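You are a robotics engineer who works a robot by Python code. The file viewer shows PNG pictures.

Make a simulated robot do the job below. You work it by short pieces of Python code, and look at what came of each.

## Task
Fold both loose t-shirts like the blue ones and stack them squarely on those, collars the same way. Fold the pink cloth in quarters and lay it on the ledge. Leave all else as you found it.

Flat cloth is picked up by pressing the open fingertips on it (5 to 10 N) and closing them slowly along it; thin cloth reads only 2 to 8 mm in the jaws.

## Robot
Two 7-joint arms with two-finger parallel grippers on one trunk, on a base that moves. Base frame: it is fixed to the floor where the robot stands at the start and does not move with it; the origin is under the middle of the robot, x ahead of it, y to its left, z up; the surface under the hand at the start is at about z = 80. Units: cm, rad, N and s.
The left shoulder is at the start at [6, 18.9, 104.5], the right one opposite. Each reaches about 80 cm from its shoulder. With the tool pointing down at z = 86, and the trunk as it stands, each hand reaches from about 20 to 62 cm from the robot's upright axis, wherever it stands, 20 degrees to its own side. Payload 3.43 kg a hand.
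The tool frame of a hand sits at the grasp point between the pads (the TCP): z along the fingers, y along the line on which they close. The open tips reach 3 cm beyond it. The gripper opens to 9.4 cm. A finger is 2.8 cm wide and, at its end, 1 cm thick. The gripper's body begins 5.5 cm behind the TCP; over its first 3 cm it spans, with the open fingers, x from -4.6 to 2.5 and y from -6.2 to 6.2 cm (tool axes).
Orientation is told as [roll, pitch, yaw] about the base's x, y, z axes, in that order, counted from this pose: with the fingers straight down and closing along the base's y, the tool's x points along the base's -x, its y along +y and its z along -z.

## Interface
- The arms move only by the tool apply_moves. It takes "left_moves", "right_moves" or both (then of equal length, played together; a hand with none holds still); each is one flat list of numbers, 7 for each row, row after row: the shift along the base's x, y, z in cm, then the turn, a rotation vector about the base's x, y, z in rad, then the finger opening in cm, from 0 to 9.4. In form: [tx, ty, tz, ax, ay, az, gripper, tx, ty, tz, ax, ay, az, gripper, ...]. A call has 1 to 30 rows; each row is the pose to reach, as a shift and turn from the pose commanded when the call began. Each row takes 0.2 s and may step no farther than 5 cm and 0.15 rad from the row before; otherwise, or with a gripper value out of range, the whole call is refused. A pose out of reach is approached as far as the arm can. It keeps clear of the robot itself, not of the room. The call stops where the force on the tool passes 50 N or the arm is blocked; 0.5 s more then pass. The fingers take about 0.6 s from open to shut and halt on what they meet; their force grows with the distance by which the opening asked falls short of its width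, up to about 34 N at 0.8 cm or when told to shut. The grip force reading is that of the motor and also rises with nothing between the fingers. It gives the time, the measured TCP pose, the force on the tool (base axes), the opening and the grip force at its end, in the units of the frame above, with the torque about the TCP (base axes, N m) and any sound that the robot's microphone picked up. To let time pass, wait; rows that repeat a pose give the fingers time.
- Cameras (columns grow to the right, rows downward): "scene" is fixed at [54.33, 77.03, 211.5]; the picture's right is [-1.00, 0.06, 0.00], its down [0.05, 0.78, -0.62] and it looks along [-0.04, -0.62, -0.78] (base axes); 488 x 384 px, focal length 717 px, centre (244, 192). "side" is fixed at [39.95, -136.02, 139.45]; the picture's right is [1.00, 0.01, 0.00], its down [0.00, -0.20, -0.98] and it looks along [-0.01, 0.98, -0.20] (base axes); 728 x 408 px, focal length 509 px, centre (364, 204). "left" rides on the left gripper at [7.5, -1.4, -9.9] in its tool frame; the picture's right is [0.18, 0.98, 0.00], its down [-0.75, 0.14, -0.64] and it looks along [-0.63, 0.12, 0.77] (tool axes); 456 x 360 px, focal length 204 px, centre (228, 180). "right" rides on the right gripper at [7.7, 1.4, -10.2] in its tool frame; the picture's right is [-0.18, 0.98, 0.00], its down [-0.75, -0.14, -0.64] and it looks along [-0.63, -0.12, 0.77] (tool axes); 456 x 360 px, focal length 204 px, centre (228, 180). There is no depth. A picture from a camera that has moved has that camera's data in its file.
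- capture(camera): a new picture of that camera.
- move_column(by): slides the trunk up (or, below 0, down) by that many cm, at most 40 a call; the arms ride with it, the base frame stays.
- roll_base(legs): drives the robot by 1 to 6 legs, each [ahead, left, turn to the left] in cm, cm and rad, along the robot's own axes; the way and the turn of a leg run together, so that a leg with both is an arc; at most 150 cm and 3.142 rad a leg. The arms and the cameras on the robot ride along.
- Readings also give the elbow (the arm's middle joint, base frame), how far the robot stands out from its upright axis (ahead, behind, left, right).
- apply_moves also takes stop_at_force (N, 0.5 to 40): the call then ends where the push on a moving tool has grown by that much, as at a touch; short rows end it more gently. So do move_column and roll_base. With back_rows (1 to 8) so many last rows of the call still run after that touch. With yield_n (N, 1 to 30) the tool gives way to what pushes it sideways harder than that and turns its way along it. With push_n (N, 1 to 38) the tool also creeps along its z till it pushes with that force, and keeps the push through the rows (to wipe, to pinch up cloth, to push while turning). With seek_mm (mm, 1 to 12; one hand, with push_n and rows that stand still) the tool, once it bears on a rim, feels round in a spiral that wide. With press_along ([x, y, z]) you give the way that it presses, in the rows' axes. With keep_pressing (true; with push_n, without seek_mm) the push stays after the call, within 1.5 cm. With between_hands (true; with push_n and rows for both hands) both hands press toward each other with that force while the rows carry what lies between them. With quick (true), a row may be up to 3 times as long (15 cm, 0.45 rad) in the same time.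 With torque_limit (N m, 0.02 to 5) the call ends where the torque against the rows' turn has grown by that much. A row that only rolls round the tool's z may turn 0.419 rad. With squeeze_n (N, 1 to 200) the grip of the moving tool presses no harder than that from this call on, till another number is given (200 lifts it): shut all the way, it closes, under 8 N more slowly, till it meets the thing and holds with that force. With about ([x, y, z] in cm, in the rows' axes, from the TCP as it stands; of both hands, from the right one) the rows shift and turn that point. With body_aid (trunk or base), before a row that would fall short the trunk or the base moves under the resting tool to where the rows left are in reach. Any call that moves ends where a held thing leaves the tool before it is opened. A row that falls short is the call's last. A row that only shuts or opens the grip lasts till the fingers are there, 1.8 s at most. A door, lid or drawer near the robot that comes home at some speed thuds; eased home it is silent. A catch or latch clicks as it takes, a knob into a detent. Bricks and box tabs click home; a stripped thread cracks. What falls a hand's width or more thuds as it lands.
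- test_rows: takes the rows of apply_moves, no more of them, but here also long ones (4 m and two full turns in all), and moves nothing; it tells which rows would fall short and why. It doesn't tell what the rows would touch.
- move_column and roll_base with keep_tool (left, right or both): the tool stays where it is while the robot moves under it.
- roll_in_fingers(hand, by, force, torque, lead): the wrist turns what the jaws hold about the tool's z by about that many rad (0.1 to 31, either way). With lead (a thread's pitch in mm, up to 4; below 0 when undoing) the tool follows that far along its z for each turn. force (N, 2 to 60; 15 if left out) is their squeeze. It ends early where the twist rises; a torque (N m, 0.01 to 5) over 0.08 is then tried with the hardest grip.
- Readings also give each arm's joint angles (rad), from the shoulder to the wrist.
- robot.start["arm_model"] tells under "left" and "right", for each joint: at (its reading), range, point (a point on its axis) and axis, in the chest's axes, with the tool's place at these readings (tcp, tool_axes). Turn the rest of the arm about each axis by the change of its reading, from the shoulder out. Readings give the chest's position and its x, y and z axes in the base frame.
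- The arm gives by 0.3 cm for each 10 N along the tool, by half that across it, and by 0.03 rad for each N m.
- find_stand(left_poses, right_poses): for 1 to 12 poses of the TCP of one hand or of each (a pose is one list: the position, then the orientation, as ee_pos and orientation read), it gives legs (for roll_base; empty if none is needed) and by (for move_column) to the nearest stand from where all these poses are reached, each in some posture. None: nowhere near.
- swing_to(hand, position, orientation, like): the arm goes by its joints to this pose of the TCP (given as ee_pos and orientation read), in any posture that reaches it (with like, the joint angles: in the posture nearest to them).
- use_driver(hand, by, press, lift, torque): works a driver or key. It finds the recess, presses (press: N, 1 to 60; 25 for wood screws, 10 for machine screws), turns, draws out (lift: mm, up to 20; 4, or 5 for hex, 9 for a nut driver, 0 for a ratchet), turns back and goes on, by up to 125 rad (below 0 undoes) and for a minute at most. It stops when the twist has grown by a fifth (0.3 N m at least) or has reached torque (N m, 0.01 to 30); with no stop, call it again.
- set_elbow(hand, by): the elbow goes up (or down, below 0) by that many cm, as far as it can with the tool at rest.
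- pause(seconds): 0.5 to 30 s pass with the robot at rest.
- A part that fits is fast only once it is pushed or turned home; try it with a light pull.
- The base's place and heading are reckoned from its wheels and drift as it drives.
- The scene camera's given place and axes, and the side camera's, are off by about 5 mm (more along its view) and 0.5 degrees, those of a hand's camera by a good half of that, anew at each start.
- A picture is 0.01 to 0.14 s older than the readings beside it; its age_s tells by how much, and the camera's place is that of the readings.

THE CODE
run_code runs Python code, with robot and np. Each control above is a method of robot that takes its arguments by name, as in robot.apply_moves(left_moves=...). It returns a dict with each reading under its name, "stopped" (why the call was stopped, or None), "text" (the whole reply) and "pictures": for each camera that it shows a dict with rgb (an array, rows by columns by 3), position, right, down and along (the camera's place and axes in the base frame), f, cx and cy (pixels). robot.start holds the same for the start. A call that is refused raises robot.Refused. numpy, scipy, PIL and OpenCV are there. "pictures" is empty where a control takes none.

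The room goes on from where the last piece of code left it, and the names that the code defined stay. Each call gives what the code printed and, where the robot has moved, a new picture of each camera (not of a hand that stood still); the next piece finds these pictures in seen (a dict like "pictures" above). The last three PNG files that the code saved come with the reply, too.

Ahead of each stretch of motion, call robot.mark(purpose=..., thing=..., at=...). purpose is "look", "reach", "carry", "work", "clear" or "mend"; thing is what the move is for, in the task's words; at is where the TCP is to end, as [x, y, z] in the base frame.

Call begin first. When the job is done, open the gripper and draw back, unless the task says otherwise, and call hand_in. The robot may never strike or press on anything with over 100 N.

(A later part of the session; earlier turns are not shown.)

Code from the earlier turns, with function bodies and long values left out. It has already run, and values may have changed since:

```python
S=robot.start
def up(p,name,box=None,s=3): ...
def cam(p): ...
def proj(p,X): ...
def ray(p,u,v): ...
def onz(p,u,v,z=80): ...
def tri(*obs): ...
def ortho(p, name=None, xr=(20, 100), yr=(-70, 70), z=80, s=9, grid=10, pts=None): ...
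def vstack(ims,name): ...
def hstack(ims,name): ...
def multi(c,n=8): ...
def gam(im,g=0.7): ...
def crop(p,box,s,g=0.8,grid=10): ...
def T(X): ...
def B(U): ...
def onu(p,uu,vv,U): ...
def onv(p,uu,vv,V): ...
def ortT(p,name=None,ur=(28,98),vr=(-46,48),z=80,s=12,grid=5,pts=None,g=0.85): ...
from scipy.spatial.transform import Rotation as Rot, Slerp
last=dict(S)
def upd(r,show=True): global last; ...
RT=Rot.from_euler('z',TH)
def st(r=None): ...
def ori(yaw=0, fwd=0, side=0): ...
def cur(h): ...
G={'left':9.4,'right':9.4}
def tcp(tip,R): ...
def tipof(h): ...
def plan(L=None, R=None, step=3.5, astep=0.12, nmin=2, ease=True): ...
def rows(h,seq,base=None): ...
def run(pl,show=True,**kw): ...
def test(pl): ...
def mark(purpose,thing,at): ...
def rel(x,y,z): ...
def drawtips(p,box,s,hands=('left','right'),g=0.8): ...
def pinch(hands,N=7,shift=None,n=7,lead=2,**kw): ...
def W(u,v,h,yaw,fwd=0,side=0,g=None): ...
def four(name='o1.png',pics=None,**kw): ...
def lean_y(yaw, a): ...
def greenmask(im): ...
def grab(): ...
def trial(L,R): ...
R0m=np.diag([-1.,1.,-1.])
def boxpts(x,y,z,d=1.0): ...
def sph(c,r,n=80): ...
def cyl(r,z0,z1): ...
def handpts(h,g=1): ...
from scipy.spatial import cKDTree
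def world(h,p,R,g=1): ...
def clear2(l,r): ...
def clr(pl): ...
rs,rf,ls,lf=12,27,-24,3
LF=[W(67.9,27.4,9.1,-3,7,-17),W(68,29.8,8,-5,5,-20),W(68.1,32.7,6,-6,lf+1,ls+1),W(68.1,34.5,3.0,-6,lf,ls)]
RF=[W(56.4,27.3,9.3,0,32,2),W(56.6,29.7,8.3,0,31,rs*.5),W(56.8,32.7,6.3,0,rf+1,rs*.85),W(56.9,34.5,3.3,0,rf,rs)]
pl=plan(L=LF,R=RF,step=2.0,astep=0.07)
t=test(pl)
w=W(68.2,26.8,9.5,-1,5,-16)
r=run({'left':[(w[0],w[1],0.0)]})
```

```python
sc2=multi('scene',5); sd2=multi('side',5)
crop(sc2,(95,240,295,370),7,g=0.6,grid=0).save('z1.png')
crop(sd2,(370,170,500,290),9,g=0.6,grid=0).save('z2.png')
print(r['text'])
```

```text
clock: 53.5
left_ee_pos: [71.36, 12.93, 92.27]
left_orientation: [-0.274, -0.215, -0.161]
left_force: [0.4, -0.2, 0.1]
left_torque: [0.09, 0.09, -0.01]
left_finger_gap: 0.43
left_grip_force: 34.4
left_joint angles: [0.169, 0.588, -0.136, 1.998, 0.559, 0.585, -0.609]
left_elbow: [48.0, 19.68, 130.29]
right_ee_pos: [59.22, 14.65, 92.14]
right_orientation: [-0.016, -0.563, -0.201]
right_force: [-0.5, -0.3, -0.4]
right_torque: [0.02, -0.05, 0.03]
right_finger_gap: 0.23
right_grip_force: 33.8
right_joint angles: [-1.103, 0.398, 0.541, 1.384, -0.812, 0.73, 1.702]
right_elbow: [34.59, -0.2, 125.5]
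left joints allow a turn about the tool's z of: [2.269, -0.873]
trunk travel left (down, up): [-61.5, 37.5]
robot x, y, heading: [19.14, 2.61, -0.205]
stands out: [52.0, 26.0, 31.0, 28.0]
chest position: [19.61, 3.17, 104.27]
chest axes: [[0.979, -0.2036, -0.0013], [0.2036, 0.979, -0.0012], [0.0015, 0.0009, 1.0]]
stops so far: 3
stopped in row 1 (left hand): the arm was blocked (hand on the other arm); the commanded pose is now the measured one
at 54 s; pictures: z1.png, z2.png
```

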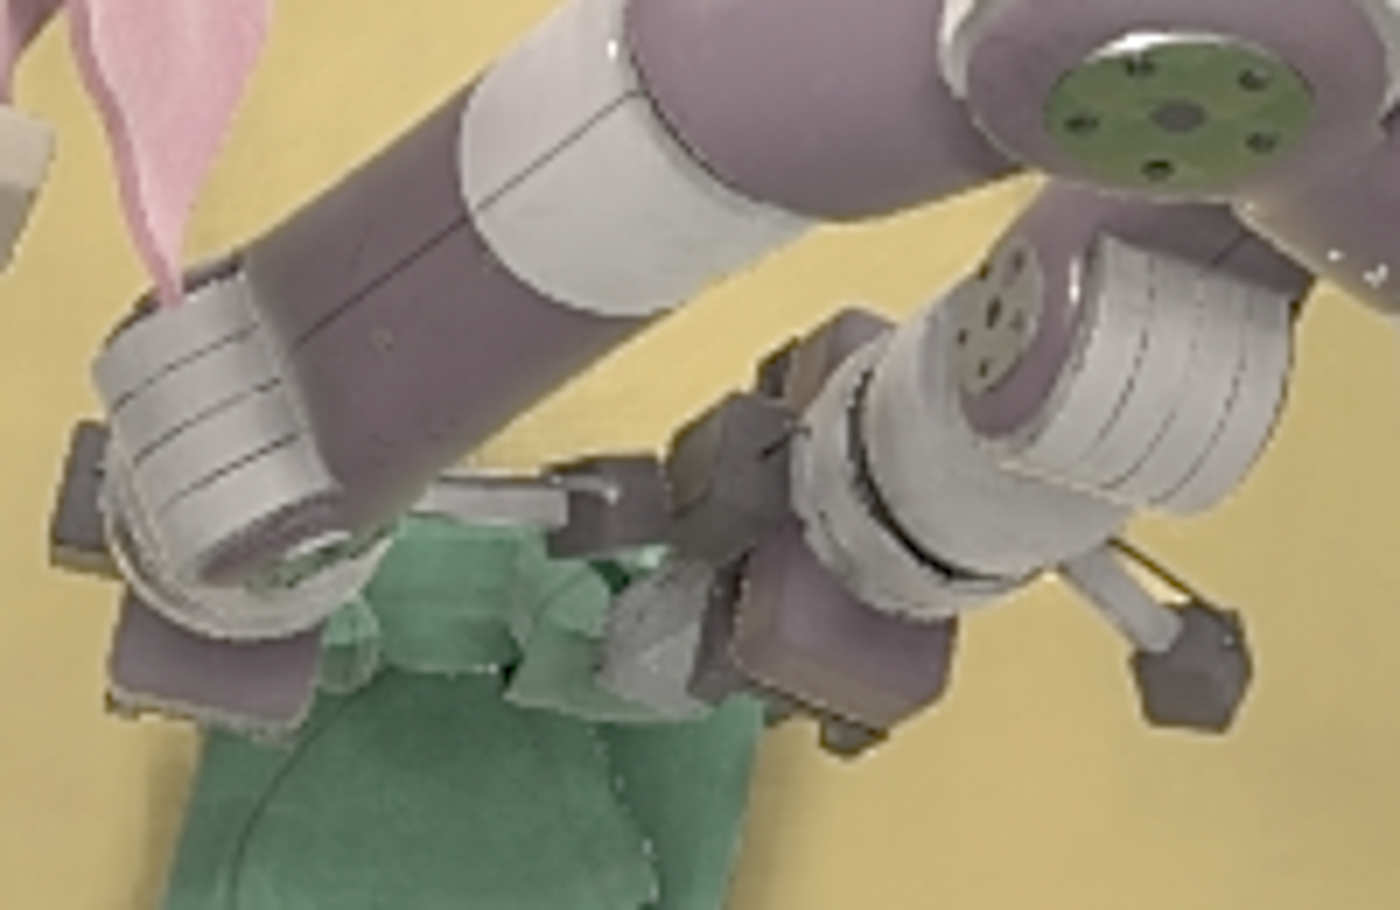

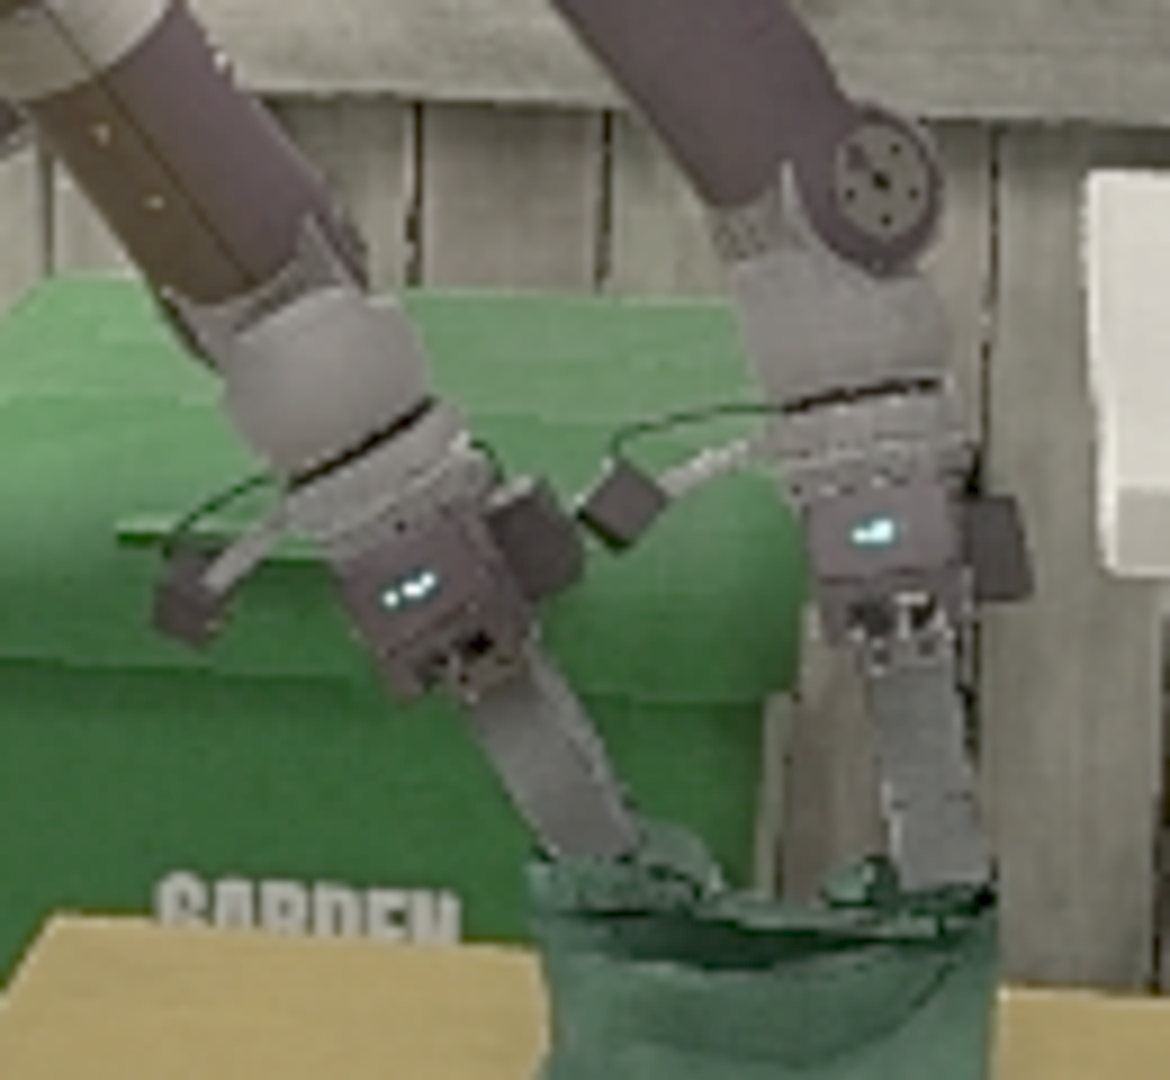

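```python
p,Rr=cur('right'); d=np.array([-1.0,-0.2,-0.65])
mark('mend','right hand clear of the left hand',p+d)
r=run({'right':[(p+d*0.5,Rr,0.0),(p+d,Rr,0.0)]}); print(clear2((*cur('left'),1),(*cur('right'),1)))
```

```text
t 54.7 stopped: stopped in row 1 (left hand): the arm was blocked (hand on the other arm); the commanded pose is now the measured one
  l T [67.11 27.51 92.26] dir [ 0.22 -0.26 -0.94] y [ 0.01  0.96 -0.26] F [-0.04  0.2  -0.2 ] gap 0.43 34.2 elb [ 42.84  29.25 130.29]
  r T [54.89 26.61 92.15] dir [ 0.53 -0.01 -0.85] y [ 0.    1.   -0.01] F [-0.02  0.1  -0.3 ] gap 0.23 33.5 elb [ 33.23   5.75 123.53]
  OFF right [1.02 0.13 0.66] 0.001
0.21244200715254588
at 55 s; pictures: scene, side
```

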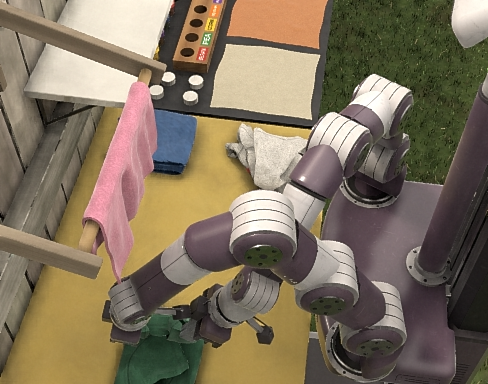

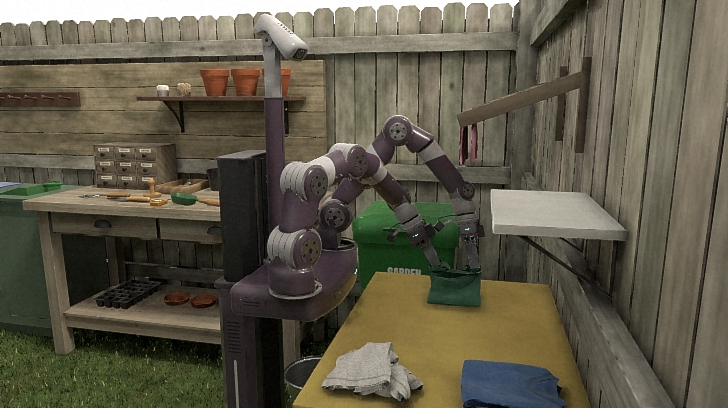

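```python
mark('mend','left hand clear of the right hand',cur('left')[0]+[0,0,1.5])
r=upd(robot.move_column(by=1.5,keep_tool='right')); print(r['text'][-400:]); print(clear2((*cur('left'),1),(*cur('right'),1)))
```

```text
t 55.6 stopped: None
  l T [67.09 27.49 93.71] dir [ 0.22 -0.26 -0.94] y [ 0.01  0.96 -0.26] F [-0.59 -0.13 -0.6 ] gap 0.43 33.7 elb [ 42.84  29.27 131.8 ]
  r T [54.9  26.65 92.11] dir [ 0.53 -0.01 -0.85] y [ 0.    1.   -0.01] F [ 0.24 -0.15 -0.1 ] gap 0.23 33.7 elb [ 33.53   6.33 124.4 ]
 0.23
right_grip_force: 33.7
right_joint angles: [-1.101, 0.281, 0.862, 1.133, -0.775, 0.763, 1.649]
right_elbow: [34.11, -0.8, 124.4]
trunk travel left (down, up): [-63.0, 36.0]
robot x, y, heading: [19.14, 2.61, -0.205]
stands out: [52.0, 26.0, 31.0, 28.0]
chest position: [19.63, 3.14, 105.7]
chest axes: [[0.979, -0.2036, -0.0014], [0.2036, 0.979, -0.0012], [0.0016, 0.0009, 1.0]]
stops so far: 4
0.2978240201260866
at 56 s; pictures: scene, left, side
```

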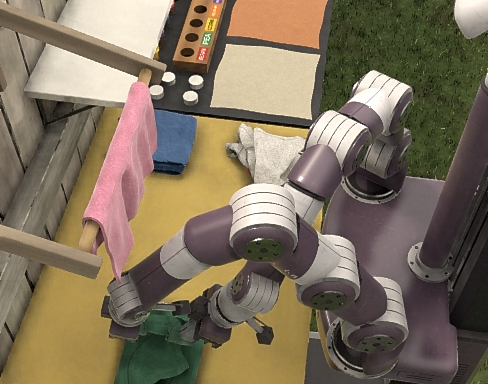

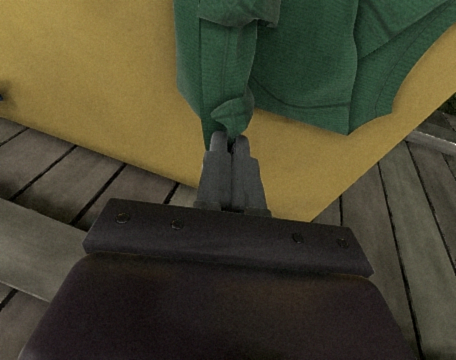

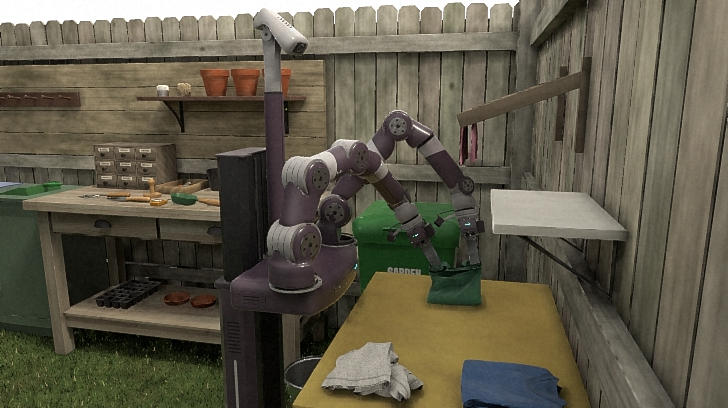

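```python
LF=[W(68.2,27.3,10.2,-3,6,-17),W(68.2,29.8,8.4,-5,4,-20),W(68.1,32.7,6,-6,lf,ls+1),W(68.1,34.5,3.0,-6,lf,ls)]
RF=[W(56.3,27.1,9.4,0,32,2),W(56.6,29.7,8.3,0,31,rs*.5),W(56.8,32.7,6.3,0,rf+1,rs*.85),W(56.9,34.5,3.3,0,rf,rs)]
pl=plan(L=LF,R=RF,step=2.0,astep=0.08); clr(pl); t=test(pl)
if 'every row is in reach' in t['text']:
    mark('work','green t-shirt, fold the hem up to the collar',LF[-1][0]); r=run(pl)
    ps=grab(); four(pics=ps,ur=(46,78),vr=(8,46),z=81,s=17,g=0.65,pts=[tipof('left'),tipof('right')])
    crop(ps['side'],(405,255,495,320),11,g=0.55,grid=0).save('z2.png')
```

```text
hand-hand [0.9 2.  2.4 2.7 2.9 3.1 3.1 3.  3. ]
9 rows: every row is in reach
t 56.5 stopped: stopped in row 3 (left hand): the arm was blocked (arm near the other arm); the commanded pose is now the measured one
  l T [67.27 27.53 93.8 ] dir [ 0.19 -0.26 -0.94] y [ 0.02  0.96 -0.27] F [-1.16  0.16 -0.8 ] gap 0.43 34.0 elb [ 43.24  29.37 131.5 ]
  r T [54.73 26.64 92.18] dir [ 0.53 -0.   -0.85] y [-0.    1.   -0.01] F [ 0.31 -0.04 -0.2 ] gap 0.23 33.2 elb [ 33.54   6.23 124.5 ]
  OFF left [-0.68 -8.19  7.96] 0.218
  OFF right [-0.82 -7.26  6.17] 0.231
at 56 s; pictures: scene, side, o1.png, z2.png
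```

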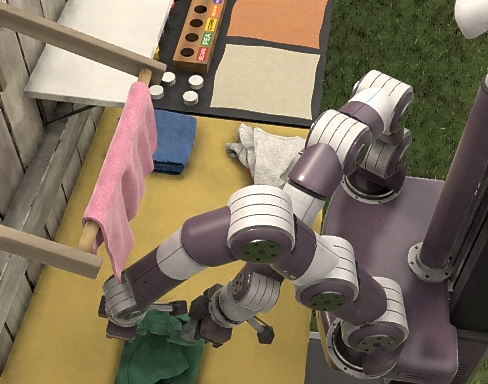

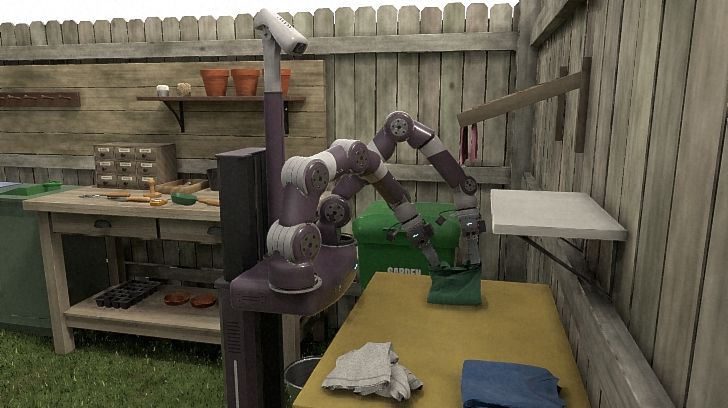

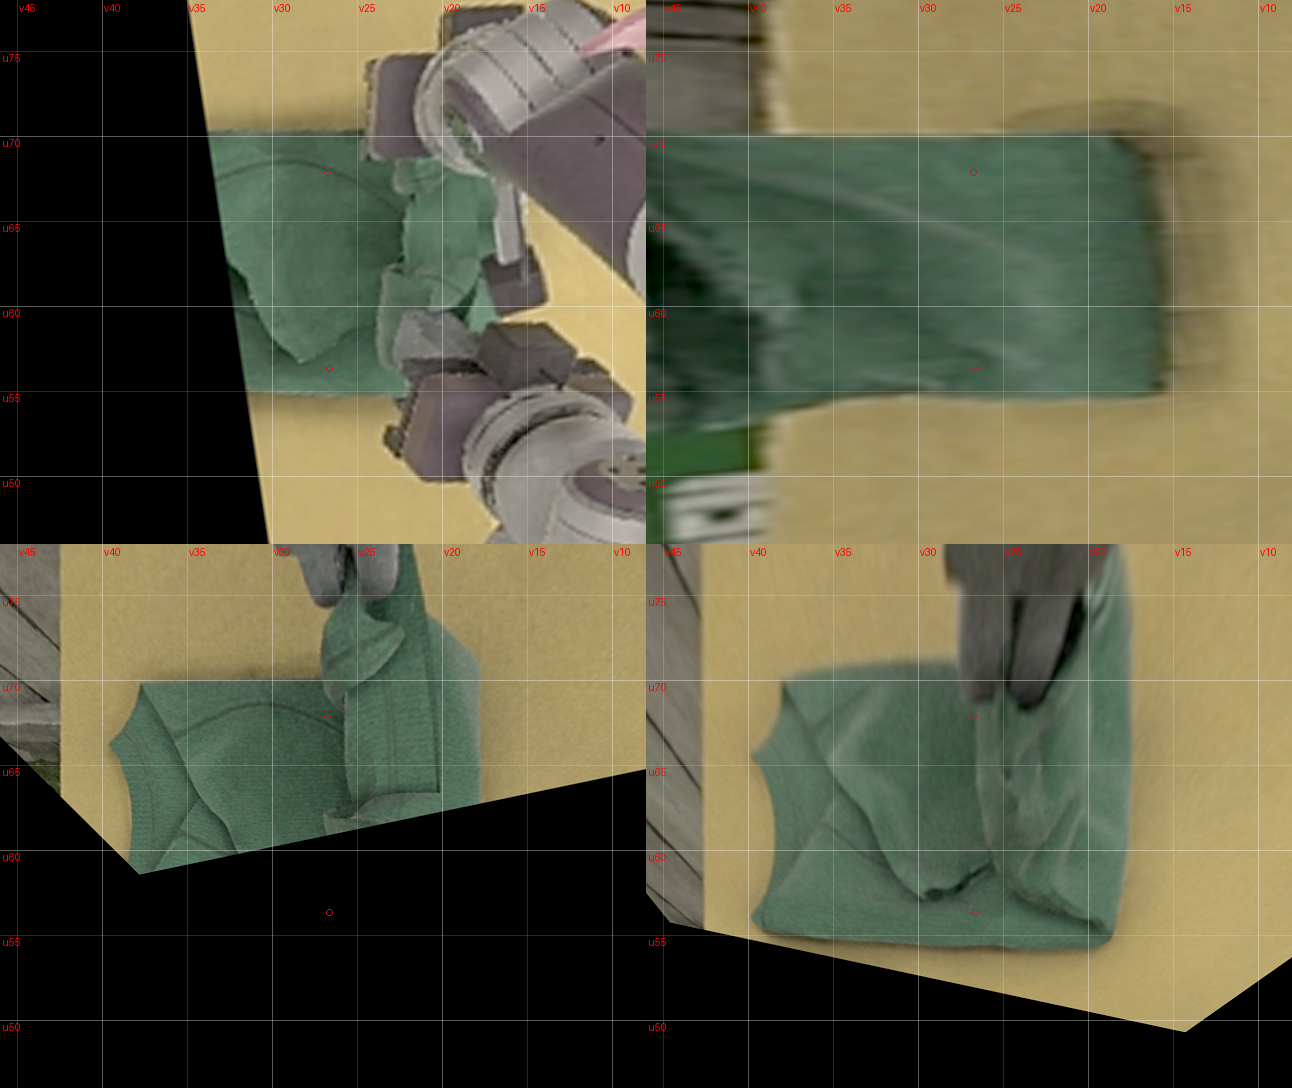

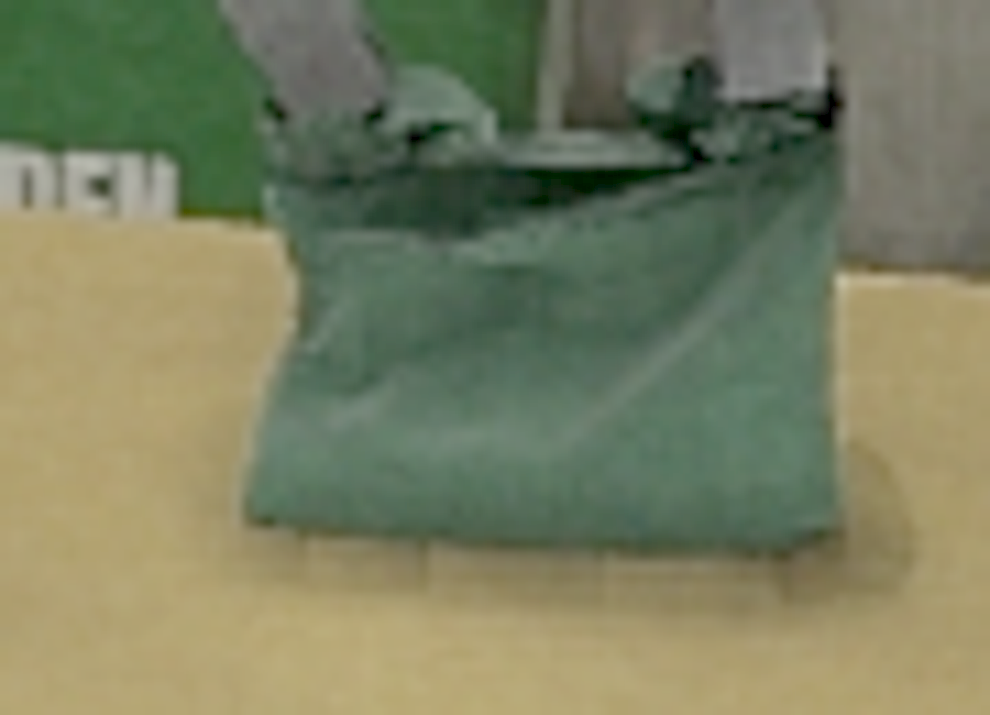

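```python
rc=(*cur('right'),1)
print('now',clear2((*cur('left'),1),rc))
A=[W(68.2,27.2,10.8,-8,6,-17),W(68.3,28.0,9.4,-20,3,-23)]
pl=plan(L=A,step=1.0,astep=0.07); print([round(clear2(a,rc),1) for a in pl['left']]); t=test(pl)
if 'every row is in reach' in t['text']:
    mark('mend','left hand clear of the right hand',A[-1][0]); r=run(pl)
    if not r['stopped']:
        LF=[W(68.3,30.6,8,-20,2,-24),W(68.2,33,6,-20,1,-25),W(68.1,34.6,3.0,-20,1,-25)]
        RF=[W(56.5,29.2,8.5,0,31,7),W(56.8,32.3,6.4,0,27,13),W(56.9,34.5,3.3,0,25,16)]
        pl=plan(L=LF,R=RF,step=1.3,astep=0.05); clr(pl); t=test(pl)
```

```text
now 0.7977551593648715
[1.1, 1.9, 2.7, 3.3, 3.9, 4.7, 4.8]
7 rows: every row is in reach
t 57.4 stopped: stopped in row 3 (left hand): the arm was blocked (arm near the other arm); the commanded pose is now the measured one
  l T [67.41 27.64 93.71] dir [ 0.18 -0.27 -0.95] y [ 0.05  0.96 -0.27] F [-0.84  0.13 -0.4 ] gap 0.43 34.0 elb [ 43.49  29.41 131.19]
  r T [54.75 26.65 92.17] dir [ 0.53 -0.   -0.85] y [-0.    1.   -0.01] F [0.08 0.12 0.  ] gap 0.23 34.0 elb [ 33.54   6.23 124.5 ]
  OFF left [-0.74 -1.53  1.45] 0.346
at 58 s; pictures: scene, side
```

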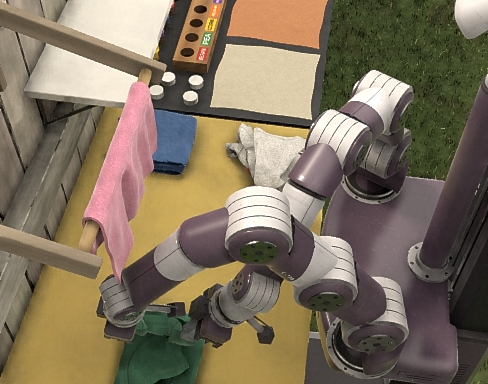

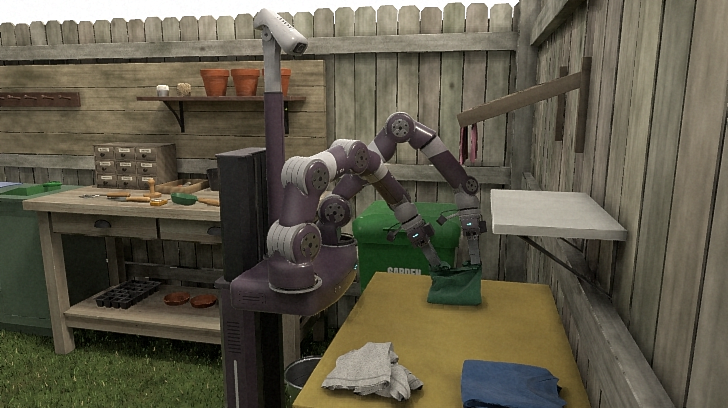

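```python
AM=S['arm_model']
def fk(h,q,rd=None):
    rd=rd or last; m=AM[h]; Rc=np.array(rd['chest axes']).T; pc=np.array(rd['chest position'])
    Rr=np.eye(3); t=np.zeros(3); pts=[];axs=[];frames=[]
    for i in range(7):
        p=Rr@np.array(m['point'][i])+t; a=Rr@np.array(m['axis'][i]); a/=np.linalg.norm(a)
        pts.append(p);axs.append(a)
        Q=Rot.from_rotvec(a*(q[i]-m['at'][i])).as_matrix(); Rr=Q@Rr; t=Q@(t-p)+p; frames.append((Rr.copy(),t.copy()))
    pts.append(Rr@np.array(m['tcp'])+t)
    return T(np.array(pts)@Rc.T+pc),T(np.array(axs)@Rc.T),RT.inv()*Rot.from_matrix(Rc@Rr@np.array(m['tool_axes']).T@R0m)
for h in ('left','right'):
    P,A_,Rr=fk(h,last[h+'_joint angles']); print(h,last[h+'_joint angles']); print(P); print(cur(h)[0],(Rr*cur(h)[1].inv()).magnitude())
def segd(a,b,c,d):
    s=np.linspace(0,1,25)[:,None]; return np.linalg.norm((a+(b-a)*s)[:,None]-(c+(d-c)*s)[None],axis=2).min()
PL=fk('left',last['left_joint angles'])[0];PR=fk('right',last['right_joint angles'])[0]
nm=['base','up1','up2','el','fore','wrist','hand']
print(nm)
for i in range(7): print(nm[i].ljust(6),np.array([segd(PL[i],PL[i+1],PR[j],PR[j+1]) for j in range(7)]).round(1))
print(r['text'][-330:])
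```

```text
left [0.175, 0.63, -0.168, 1.96, 0.513, 0.653, -0.6]
[[ 24.29  26.04  95.69]
 [ 24.29  26.05 105.69]
 [ 33.5   27.73 118.52]
 [ 43.51  29.56 131.18]
 [ 51.68  31.05 126.96]
 [ 63.62  33.2  113.13]
 [ 64.85  31.3  106.5 ]
 [ 67.24  27.63  93.73]]
[67.41 27.64 93.71] 0.0021822065448124962
right [-1.101, 0.274, 0.866, 1.138, -0.771, 0.756, 1.651]
[[ 24.48 -11.73  95.72]
 [ 24.48 -11.72 105.72]
 [ 26.4   -7.86 121.01]
 [ 33.53   6.33 124.48]
 [ 37.48  14.22 121.48]
 [ 43.75  26.72 109.52]
 [ 47.48  26.66 103.6 ]
 [ 54.66  26.59  92.17]]
[54.75 26.65 92.17] 0.001634463471779082
['base', 'up1', 'up2', 'el', 'fore', 'wrist', 'hand']
base   [37.8 36.7 28.8 23.7 19.3 19.8 23.2]
up1    [37.8 35.9 22.2 14.4 10.6 13.6 20.1]
up2    [42.4 36.4 22.1 14.  10.5 13.7 20.5]
el     [52.1 42.4 26.2 19.1 18.1 19.7 24.1]
fore   [55.  46.8 30.8 22.7 18.2 18.2 19.4]
wrist  [59.  56.  41.9 33.4 21.1 18.2 16.9]
hand   [58.2 56.8 43.9 35.6 21.8 18.2 12.7]
, heading: [19.14, 2.61, -0.205]
stands out: [53.0, 26.0, 32.0, 28.0]
chest position: [19.58, 3.14, 105.67]
chest axes: [[0.979, -0.2036, -0.001], [0.2036, 0.979, -0.0011], [0.0012, 0.0008, 1.0]]
stops so far: 6
stopped in row 3 (left hand): the arm was blocked (arm near the other arm); the commanded pose is now the measured one
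at 58 s; pictures: none, as the robot has not moved
```

```python
def ik(h,p,R,q0,rd=None,it=30):
    q=np.array(q0,float); rg=np.array(AM[h]['range']); e=np.zeros(6)
    for _ in range(it):
        P,Ax,Rr=fk(h,q,rd); e=np.r_[p-P[7],20*(R*Rr.inv()).as_rotvec()]
        if np.linalg.norm(e)<0.03: break
        J=np.vstack([np.cross(Ax,P[7]-P[:7]).T,20*Ax.T]); free=np.ones(7,bool)
        for k in range(3):
            Jf=J*free; dq=Jf.T@np.linalg.solve(Jf@Jf.T+1.0*np.eye(6),e)
            hit=((q>=rg[:,1]-1e-3)&(dq>0))|((q<=rg[:,0]+1e-3)&(dq<0))
            if not (hit&free).any(): break
            free&=~hit
        dq*=min(1,0.25/max(1e-9,np.abs(dq).max())); q=np.clip(q+dq,rg[:,0],rg[:,1])
    return q,float(np.linalg.norm(e))
def armballs(P):
    o=[]
    for i,(r0,r1) in zip(range(1,6),((5.5,6),(6,5.8),(5.8,4.3),(4.3,4.4),(4.4,3.8))):
        for s in np.linspace(0,1,7): o.append([*(P[i]+(P[i+1]-P[i])*s),(r0+(r1-r0)*s)-(1.2*np.sin(np.pi*s) if i<3 else 0)])
    return np.array(o)
OBS={'ledge':((70,-39,116.8),(92,-3.5,119)),'pink':((62,9,119.3),(68,36,137.5)),'rail':((61.5,3,132),(92,42,150)),'fence':((90.5,-200,0),(200,200,200))}
def boxd(X,b):
    lo,hi=np.array(b[0]),np.array(b[1]); return np.linalg.norm(np.maximum(0,np.maximum(lo-X,X-hi)),axis=1)
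def check(pl,rd=None,q0=None,verbose=True):
    n=len(next(iter(pl.values()))); q={h:(q0 or {}).get(h,last[h+'_joint angles']) for h in ('left','right')}; out={k:[] for k in ['arm-arm','hand-hand','ikerr','lowest','chest']+list(OBS)}
    rd_=rd or last
    for i in range(n):
        Bs={};Hs={};er=0
        for h in q:
            if h in pl:
                p,R,g=pl[h][i]; q[h],e=ik(h,p,R,q[h],rd); er=max(er,e)
            else: R=fk(h,q[h],rd)[2]; p=fk(h,q[h],rd)[0][7]; g=G[h]
            Bs[h]=armballs(fk(h,q[h],rd)[0]); Hs[h]=world(h,p,R,max(g,.5))
        a,b=Bs['left'],Bs['right']
        d=(np.linalg.norm(a[:,None,:3]-b[None,:,:3],axis=2)-a[:,None,3]-b[None,:,3]).min()
        tl,tr_=cKDTree(Hs['left']),cKDTree(Hs['right'])
        d=min(d,(tl.query(b[:,:3])[0]-b[:,3]).min(),(tr_.query(a[:,:3])[0]-a[:,3]).min())
        out['arm-arm'].append(d); out['hand-hand'].append(tl.query(Hs['right'])[0].min()); out['ikerr'].append(er)
        H=np.vstack([Hs[h] for h in pl]); AB=np.vstack([Bs[h] for h in pl])
        out['lowest'].append(H[:,2].min()-80)
        Hc=(B(H)-np.array(rd_['chest position']))@np.array(rd_['chest axes']).T
        out['chest'].append(boxd(Hc,((-20,-26,-17),(15,26,-9))).min())
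        for k,bx in OBS.items(): out[k].append(min(boxd(H,bx).min(),(boxd(AB[:,:3],bx)-AB[:,3]).min()))
    if verbose: print({k:(round(float(max(v)),1),int(np.argmax(v))) if k=='ikerr' else (round(float(min(v)),1),int(np.argmin(v))) for k,v in out.items()},'of',n)
    return out,q
A=[W(56.4,26.6,9.4,0,28,12),W(56.5,27.4,9.2,0,24,24)]
pl=plan(R=A,step=1.0,astep=0.08); o,q=check(pl); print(np.round(o['arm-arm'],1),np.round(o['hand-hand'],1)); t=test(pl)
```

```text
{'arm-arm': (0.9, 0), 'hand-hand': (0.9, 0), 'ikerr': (0.0, 0), 'lowest': (8.3, 6), 'chest': (6.4, 0), 'ledge': (27.0, 6), 'pink': (13.6, 6), 'rail': (19.2, 6), 'fence': (32.6, 6)} of 7
[0.9 2.1 3.3 4.3 4.6 4.9 5. ] [0.9 1.1 1.4 1.8 1.8 1.7 1.7]
7 rows: every row is in reach
at 58 s; pictures: scene, side
```

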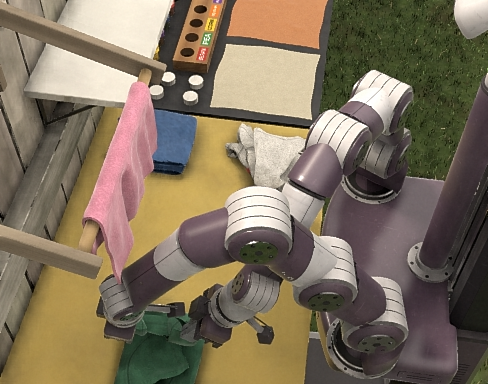

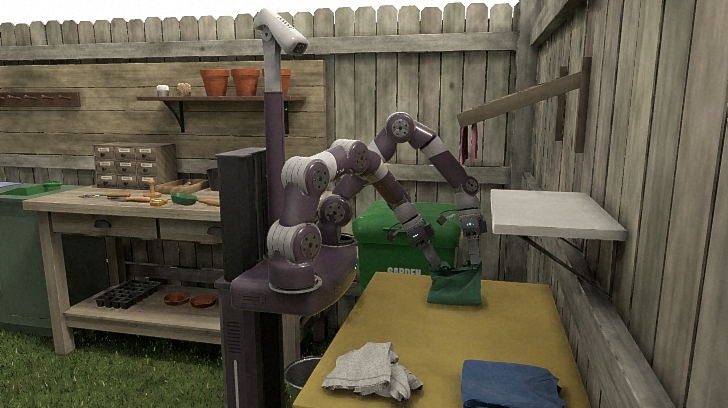

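```python
def mkfold(rs,rf,ls,lf,lyaw):
    tl=tipof('left')
    LF=[(cur('left')[0],cur('left')[1],None),W(68.3,28.6,9.6,lyaw*.7,lf+3,ls),W(68.2,32.6,6.2,lyaw,lf+1,ls),W(68.1,34.6,3.0,lyaw,lf,ls),W(68.1,39.5,2.4,lyaw,lf,ls+10,g=2.4)]
    RF=[W(56.3,26.6,9.4,0,31,rs*.55),W(56.5,28.2,9.0,0,rf+1,rs*.8),W(56.8,32.3,6.4,0,rf,rs),W(56.9,34.5,3.3,0,rf,rs),W(56.9,39.5,2.8,0,rf,rs+4,g=2.4)]
    return LF,RF
for a in ((24,28,-22,2,-15),(30,28,-20,0,-15),(28,24,-22,0,-20),(32,25,-15,0,-20)):
    LF,RF=mkfold(*a); pl=plan(L=LF,R=RF,step=1.6,astep=0.08); print(a); o,q=check(pl); print(np.round(o['arm-arm'],1),np.round(o['hand-hand'],1),np.round(o['pink'],1),sep='\n'); t=test(pl)
```

```text
(24, 28, -22, 2, -15)
{'arm-arm': (0.8, 0), 'hand-hand': (1.1, 0), 'ikerr': (0.0, 9), 'lowest': (1.3, 15), 'chest': (6.4, 0), 'ledge': (29.6, 6), 'pink': (-2.1, 5), 'rail': (6.0, 5), 'fence': (17.6, 12)} of 16
[0.8 2.  3.  3.9 4.3 4.5 4.6 4.5 4.5 4.4 4.3 4.1 3.8 3.4 2.9 2.7]
[1.1 1.5 2.  2.7 3.5 4.2 4.6 4.7 4.8 5.  4.9 4.9 4.7 4.4 4.3 4.2]
[-1.6 -1.6 -1.6 -1.8 -1.8 -2.1 -1.9 -0.9 -0.5  0.2  0.8  1.3  1.5  1.7  1.9  2. ]
16 rows: every row is in reach
(30, 28, -20, 0, -15)
{'arm-arm': (0.9, 0), 'hand-hand': (1.1, 0), 'ikerr': (0.0, 12), 'lowest': (1.1, 15), 'chest': (6.3, 0), 'ledge': (28.8, 6), 'pink': (-2.7, 6), 'rail': (5.8, 5), 'fence': (17.2, 12)} of 16
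[0.9 2.1 3.2 4.5 5.1 5.6 5.9 6.  6.  6.2 6.1 6.  5.6 5.2 4.8 4.5]
[1.1 1.6 2.1 2.6 3.5 4.5 5.3 5.5 5.7 5.9 5.9 5.8 5.6 5.4 5.1 5. ]
[-1.6 -1.6 -1.6 -1.6 -2.1 -2.3 -2.7 -2.  -1.5 -0.8 -0.   0.4  0.8  0.9  1.1  1.2]
16 rows: every row is in reach
(28, 24, -22, 0, -20)
{'arm-arm': (0.8, 0), 'hand-hand': (1.1, 0), 'ikerr': (0.0, 11), 'lowest': (1.2, 16), 'chest': (6.3, 0), 'ledge': (27.9, 7), 'pink': (-2.6, 6), 'rail': (5.8, 6), 'fence': (17.2, 13)} of 17
[0.8 2.  3.1 4.3 4.9 5.3 5.7 5.9 5.9 5.8 5.8 5.6 5.4 5.  4.6 4.  3.7]
[1.1 1.5 2.1 2.5 3.2 3.9 4.7 5.2 5.5 5.8 6.  5.9 5.9 5.7 5.4 5.1 5. ]
[-1.6 -1.6 -1.6 -1.6 -2.  -1.9 -2.6 -2.2 -1.5 -1.  -0.1  0.4  1.   1.3  1.4  1.6  1.7]
17 rows: every row is in reach
(32, 25, -15, 0, -20)
{'arm-arm': (0.8, 0), 'hand-hand': (1.1, 0), 'ikerr': (0.0, 11), 'lowest': (1.1, 16), 'chest': (6.3, 1), 'ledge': (27.6, 7), 'pink': (-3.0, 7), 'rail': (5.6, 7), 'fence': (17.2, 16)} of 17
[0.8 2.  3.2 4.4 5.3 5.8 6.1 6.5 6.6 6.6 6.6 6.5 6.4 6.1 5.6 5.  4.8]
[1.1 1.6 2.1 2.6 3.2 3.7 4.4 4.9 5.1 5.4 5.7 5.6 5.6 5.4 5.1 4.8 4.7]
[-1.6 -1.6 -1.6 -1.6 -2.  -2.4 -2.6 -3.  -2.5 -1.8 -1.7 -1.  -0.5 -0.3 -0.2 -0.1  0. ]
17 rows: every row is in reach
at 58 s; pictures: scene, side
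```

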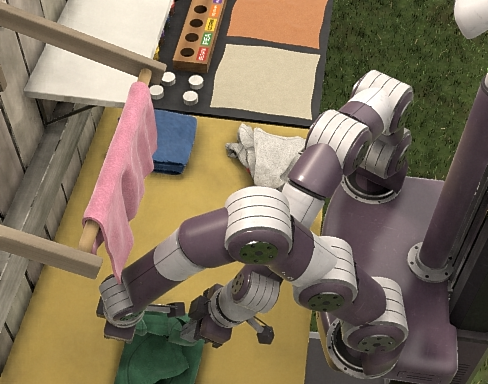

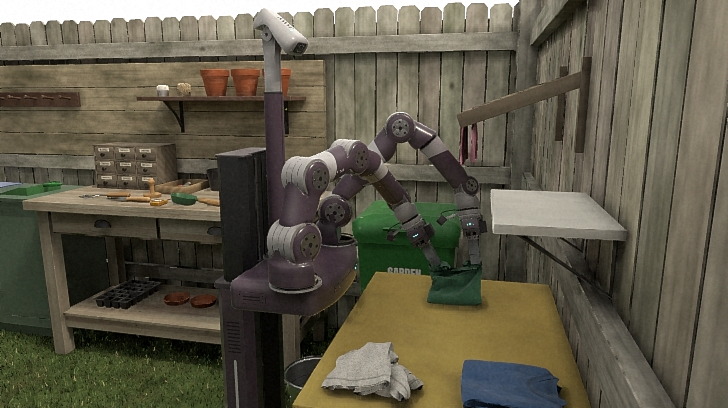

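```python
mark('mend','right arm clear of the left arm',[55,25.5,92])
r=run(plan(R=[W(56.3,26.6,9.4,0,31,12),W(56.4,26.9,9.4,0,29,23)],step=1.0,astep=0.08))
if not r['stopped']:
    LF=[W(68.2,28.8,9.2,-10,8,-20),W(68.2,32.6,6.0,-15,6,-22),W(68.1,34.6,3.0,-15,5,-22)]
    RF=[W(56.5,28.4,8.9,0,29,26),W(56.8,32.3,6.2,0,28,30),W(56.9,34.5,3.3,0,28,30)]
    pl=plan(L=LF,R=RF,step=1.6,astep=0.07); check(pl)
    mark('work','green t-shirt, fold the hem up to the collar',LF[-1][0]); r=run(pl)
    ps=grab(); four(pics=ps,ur=(46,78),vr=(8,46),z=81,s=17,g=0.65,pts=[tipof('left'),tipof('right')])
    crop(ps['side'],(405,255,495,320),11,g=0.55,grid=0).save('z2.png')
```

```text
t 60.5 stopped: None
  l T [67.45 27.66 93.69] dir [ 0.18 -0.27 -0.95] y [ 0.05  0.96 -0.27] F [-0.73  0.05 -0.6 ] gap 0.43 33.4 elb [ 43.49  29.41 131.19]
  r T [55.04 25.66 91.94] dir [ 0.47  0.37 -0.8 ] y [-0.1   0.92  0.37] F [ 0.15  0.24 -0.2 ] gap 0.2 34.0 elb [ 33.22   0.64 125.69]
{'arm-arm': (6.4, 8), 'hand-hand': (2.9, 0), 'ikerr': (0.0, 1), 'lowest': (2.2, 8), 'chest': (6.9, 1), 'ledge': (28.3, 0), 'pink': (-1.6, 0), 'rail': (6.4, 0), 'fence': (18.0, 8)} of 9
t 62.8 stopped: None
  l T [67.83 35.8  85.87] dir [ 0.09 -0.37 -0.92] y [ 0.28  0.9  -0.34] F [-0.47 -0.2   0.4 ] gap 0.43 33.8 elb [ 48.27  35.95 124.61]
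  r T [55.48 33.11 85.55] dir [ 0.45  0.48 -0.75] y [-0.12  0.87  0.48] F [-0.14  0.17 -0.5 ] gap 0.2 34.1 elb [ 34.7    4.63 117.59]
at 63 s; pictures: scene, right, left, side, o1.png, z2.png
```

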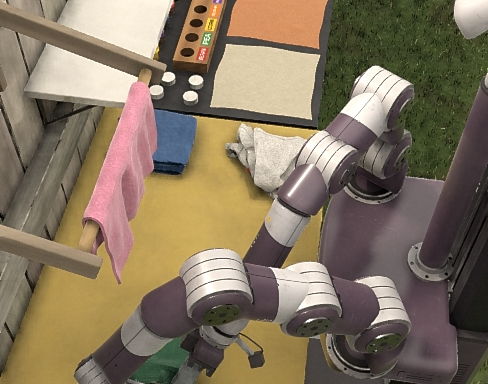

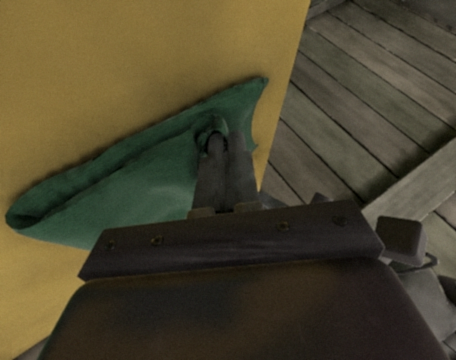

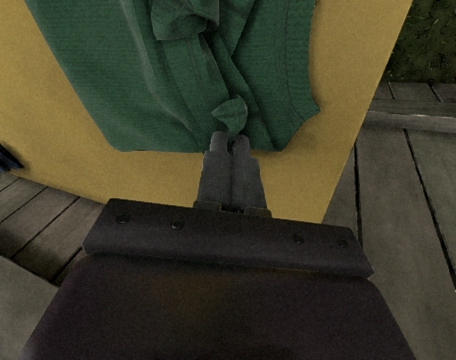

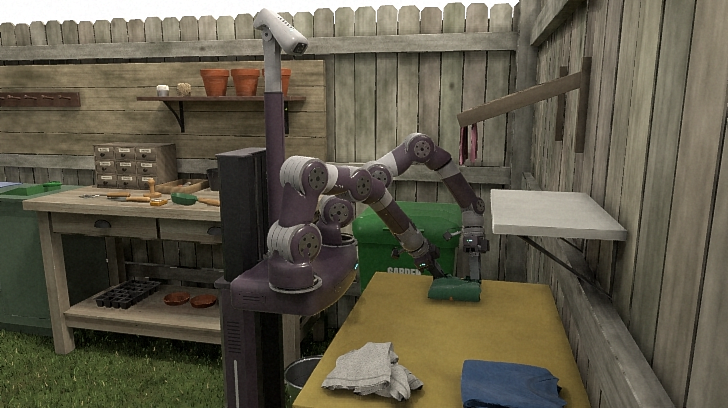

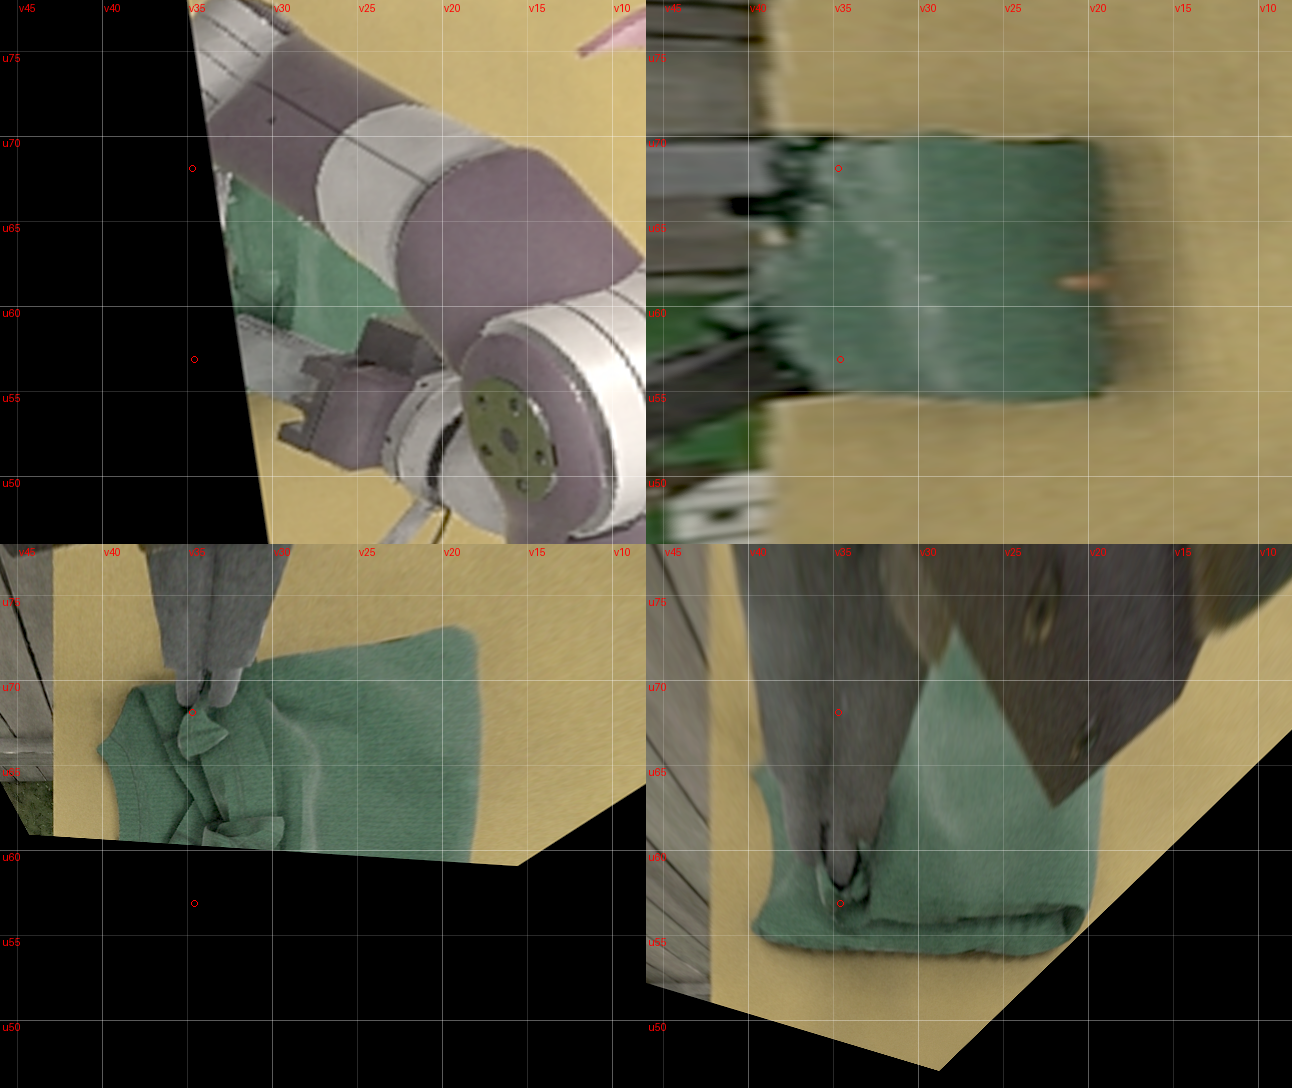

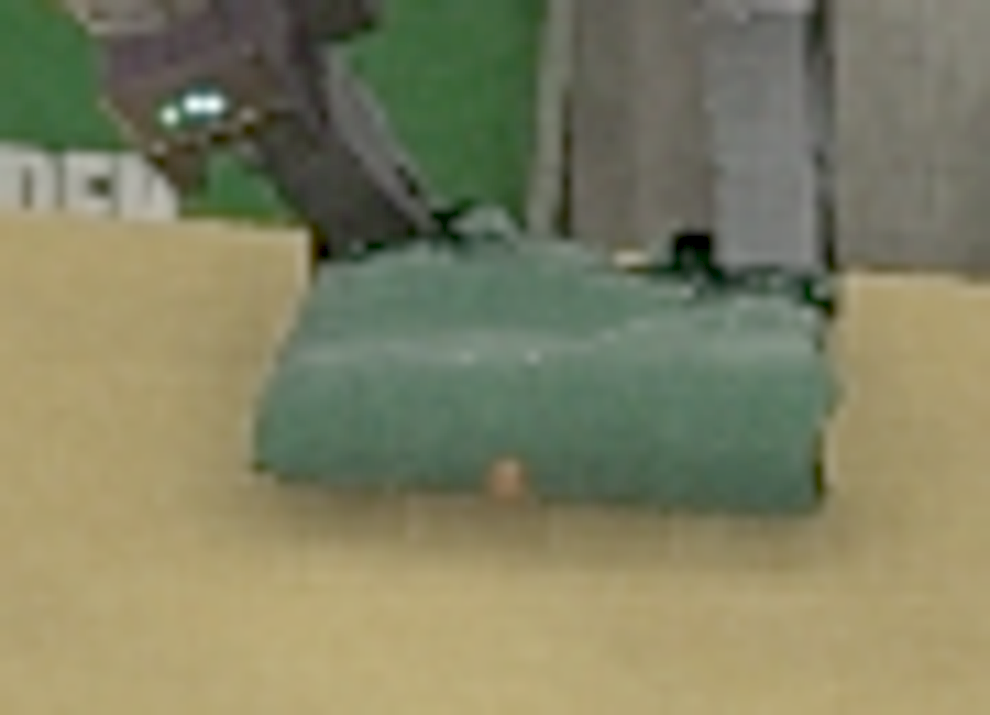

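```python
L=[W(68.1,35.3,2.6,-15,5,-22,g=2.4),W(68.1,37.2,2.2,-15,5,-14,g=2.4),W(68.1,40.3,1.9,-15,5,-10,g=2.4),W(67,41.3,4.5,-12,6,-10,g=2.4),W(65,40,9,-8,8,-10,g=2.4)]
R=[W(56.9,35.4,3.6,0,28,30,g=2.4),W(56.9,37.4,3.2,0,28,32,g=2.4),W(56.9,40.3,2.9,0,28,34,g=2.4),W(55.5,39.5,6,0,27,34,g=2.4),W(52,30,10,0,24,30,g=3)]
pl=plan(L=L,R=R,step=1.8); check(pl); t=test(pl)
if 'every row is in reach' in t['text']:
    mark('clear','green t-shirt',L[-1][0])
    r=run(plan(L=L[:1],R=R[:1],step=0.5,nmin=3),show=False)
    r=run(plan(L=L[1:],R=R[1:],step=1.8))
    ps=grab(); four(pics=ps,ur=(46,78),vr=(8,46),z=81.5,s=17,g=0.65)
    hstack([crop(ps['left'],(60,0,300,220),3,g=0.55,grid=0),crop(ps['right'],(100,0,340,220),3,g=0.55,grid=0)],'z2.png')
```

```text
{'arm-arm': (4.0, 6), 'hand-hand': (3.6, 2), 'ikerr': (0.0, 5), 'lowest': (1.2, 3), 'chest': (3.5, 12), 'ledge': (30.1, 0), 'pink': (1.8, 1), 'rail': (7.9, 8), 'fence': (18.0, 0)} of 13
13 rows: every row is in reach
t 67.5 stopped: None
  l T [64.61 40.51 92.03] dir [ 0.14 -0.17 -0.97] y [ 0.15  0.98 -0.15] F [-0.47  0.31 -0.3 ] gap 2.42 0.0 elb [ 43.14  35.07 130.1 ]
  r T [50.81 28.55 92.49] dir [ 0.39  0.49 -0.78] y [-0.11  0.87  0.49] F [-0.15  0.68 -0.2 ] gap 3.0 0.0 elb [ 31.97   0.67 126.29]
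at 67 s; pictures: scene, right, left, side, o1.png, z2.png
```

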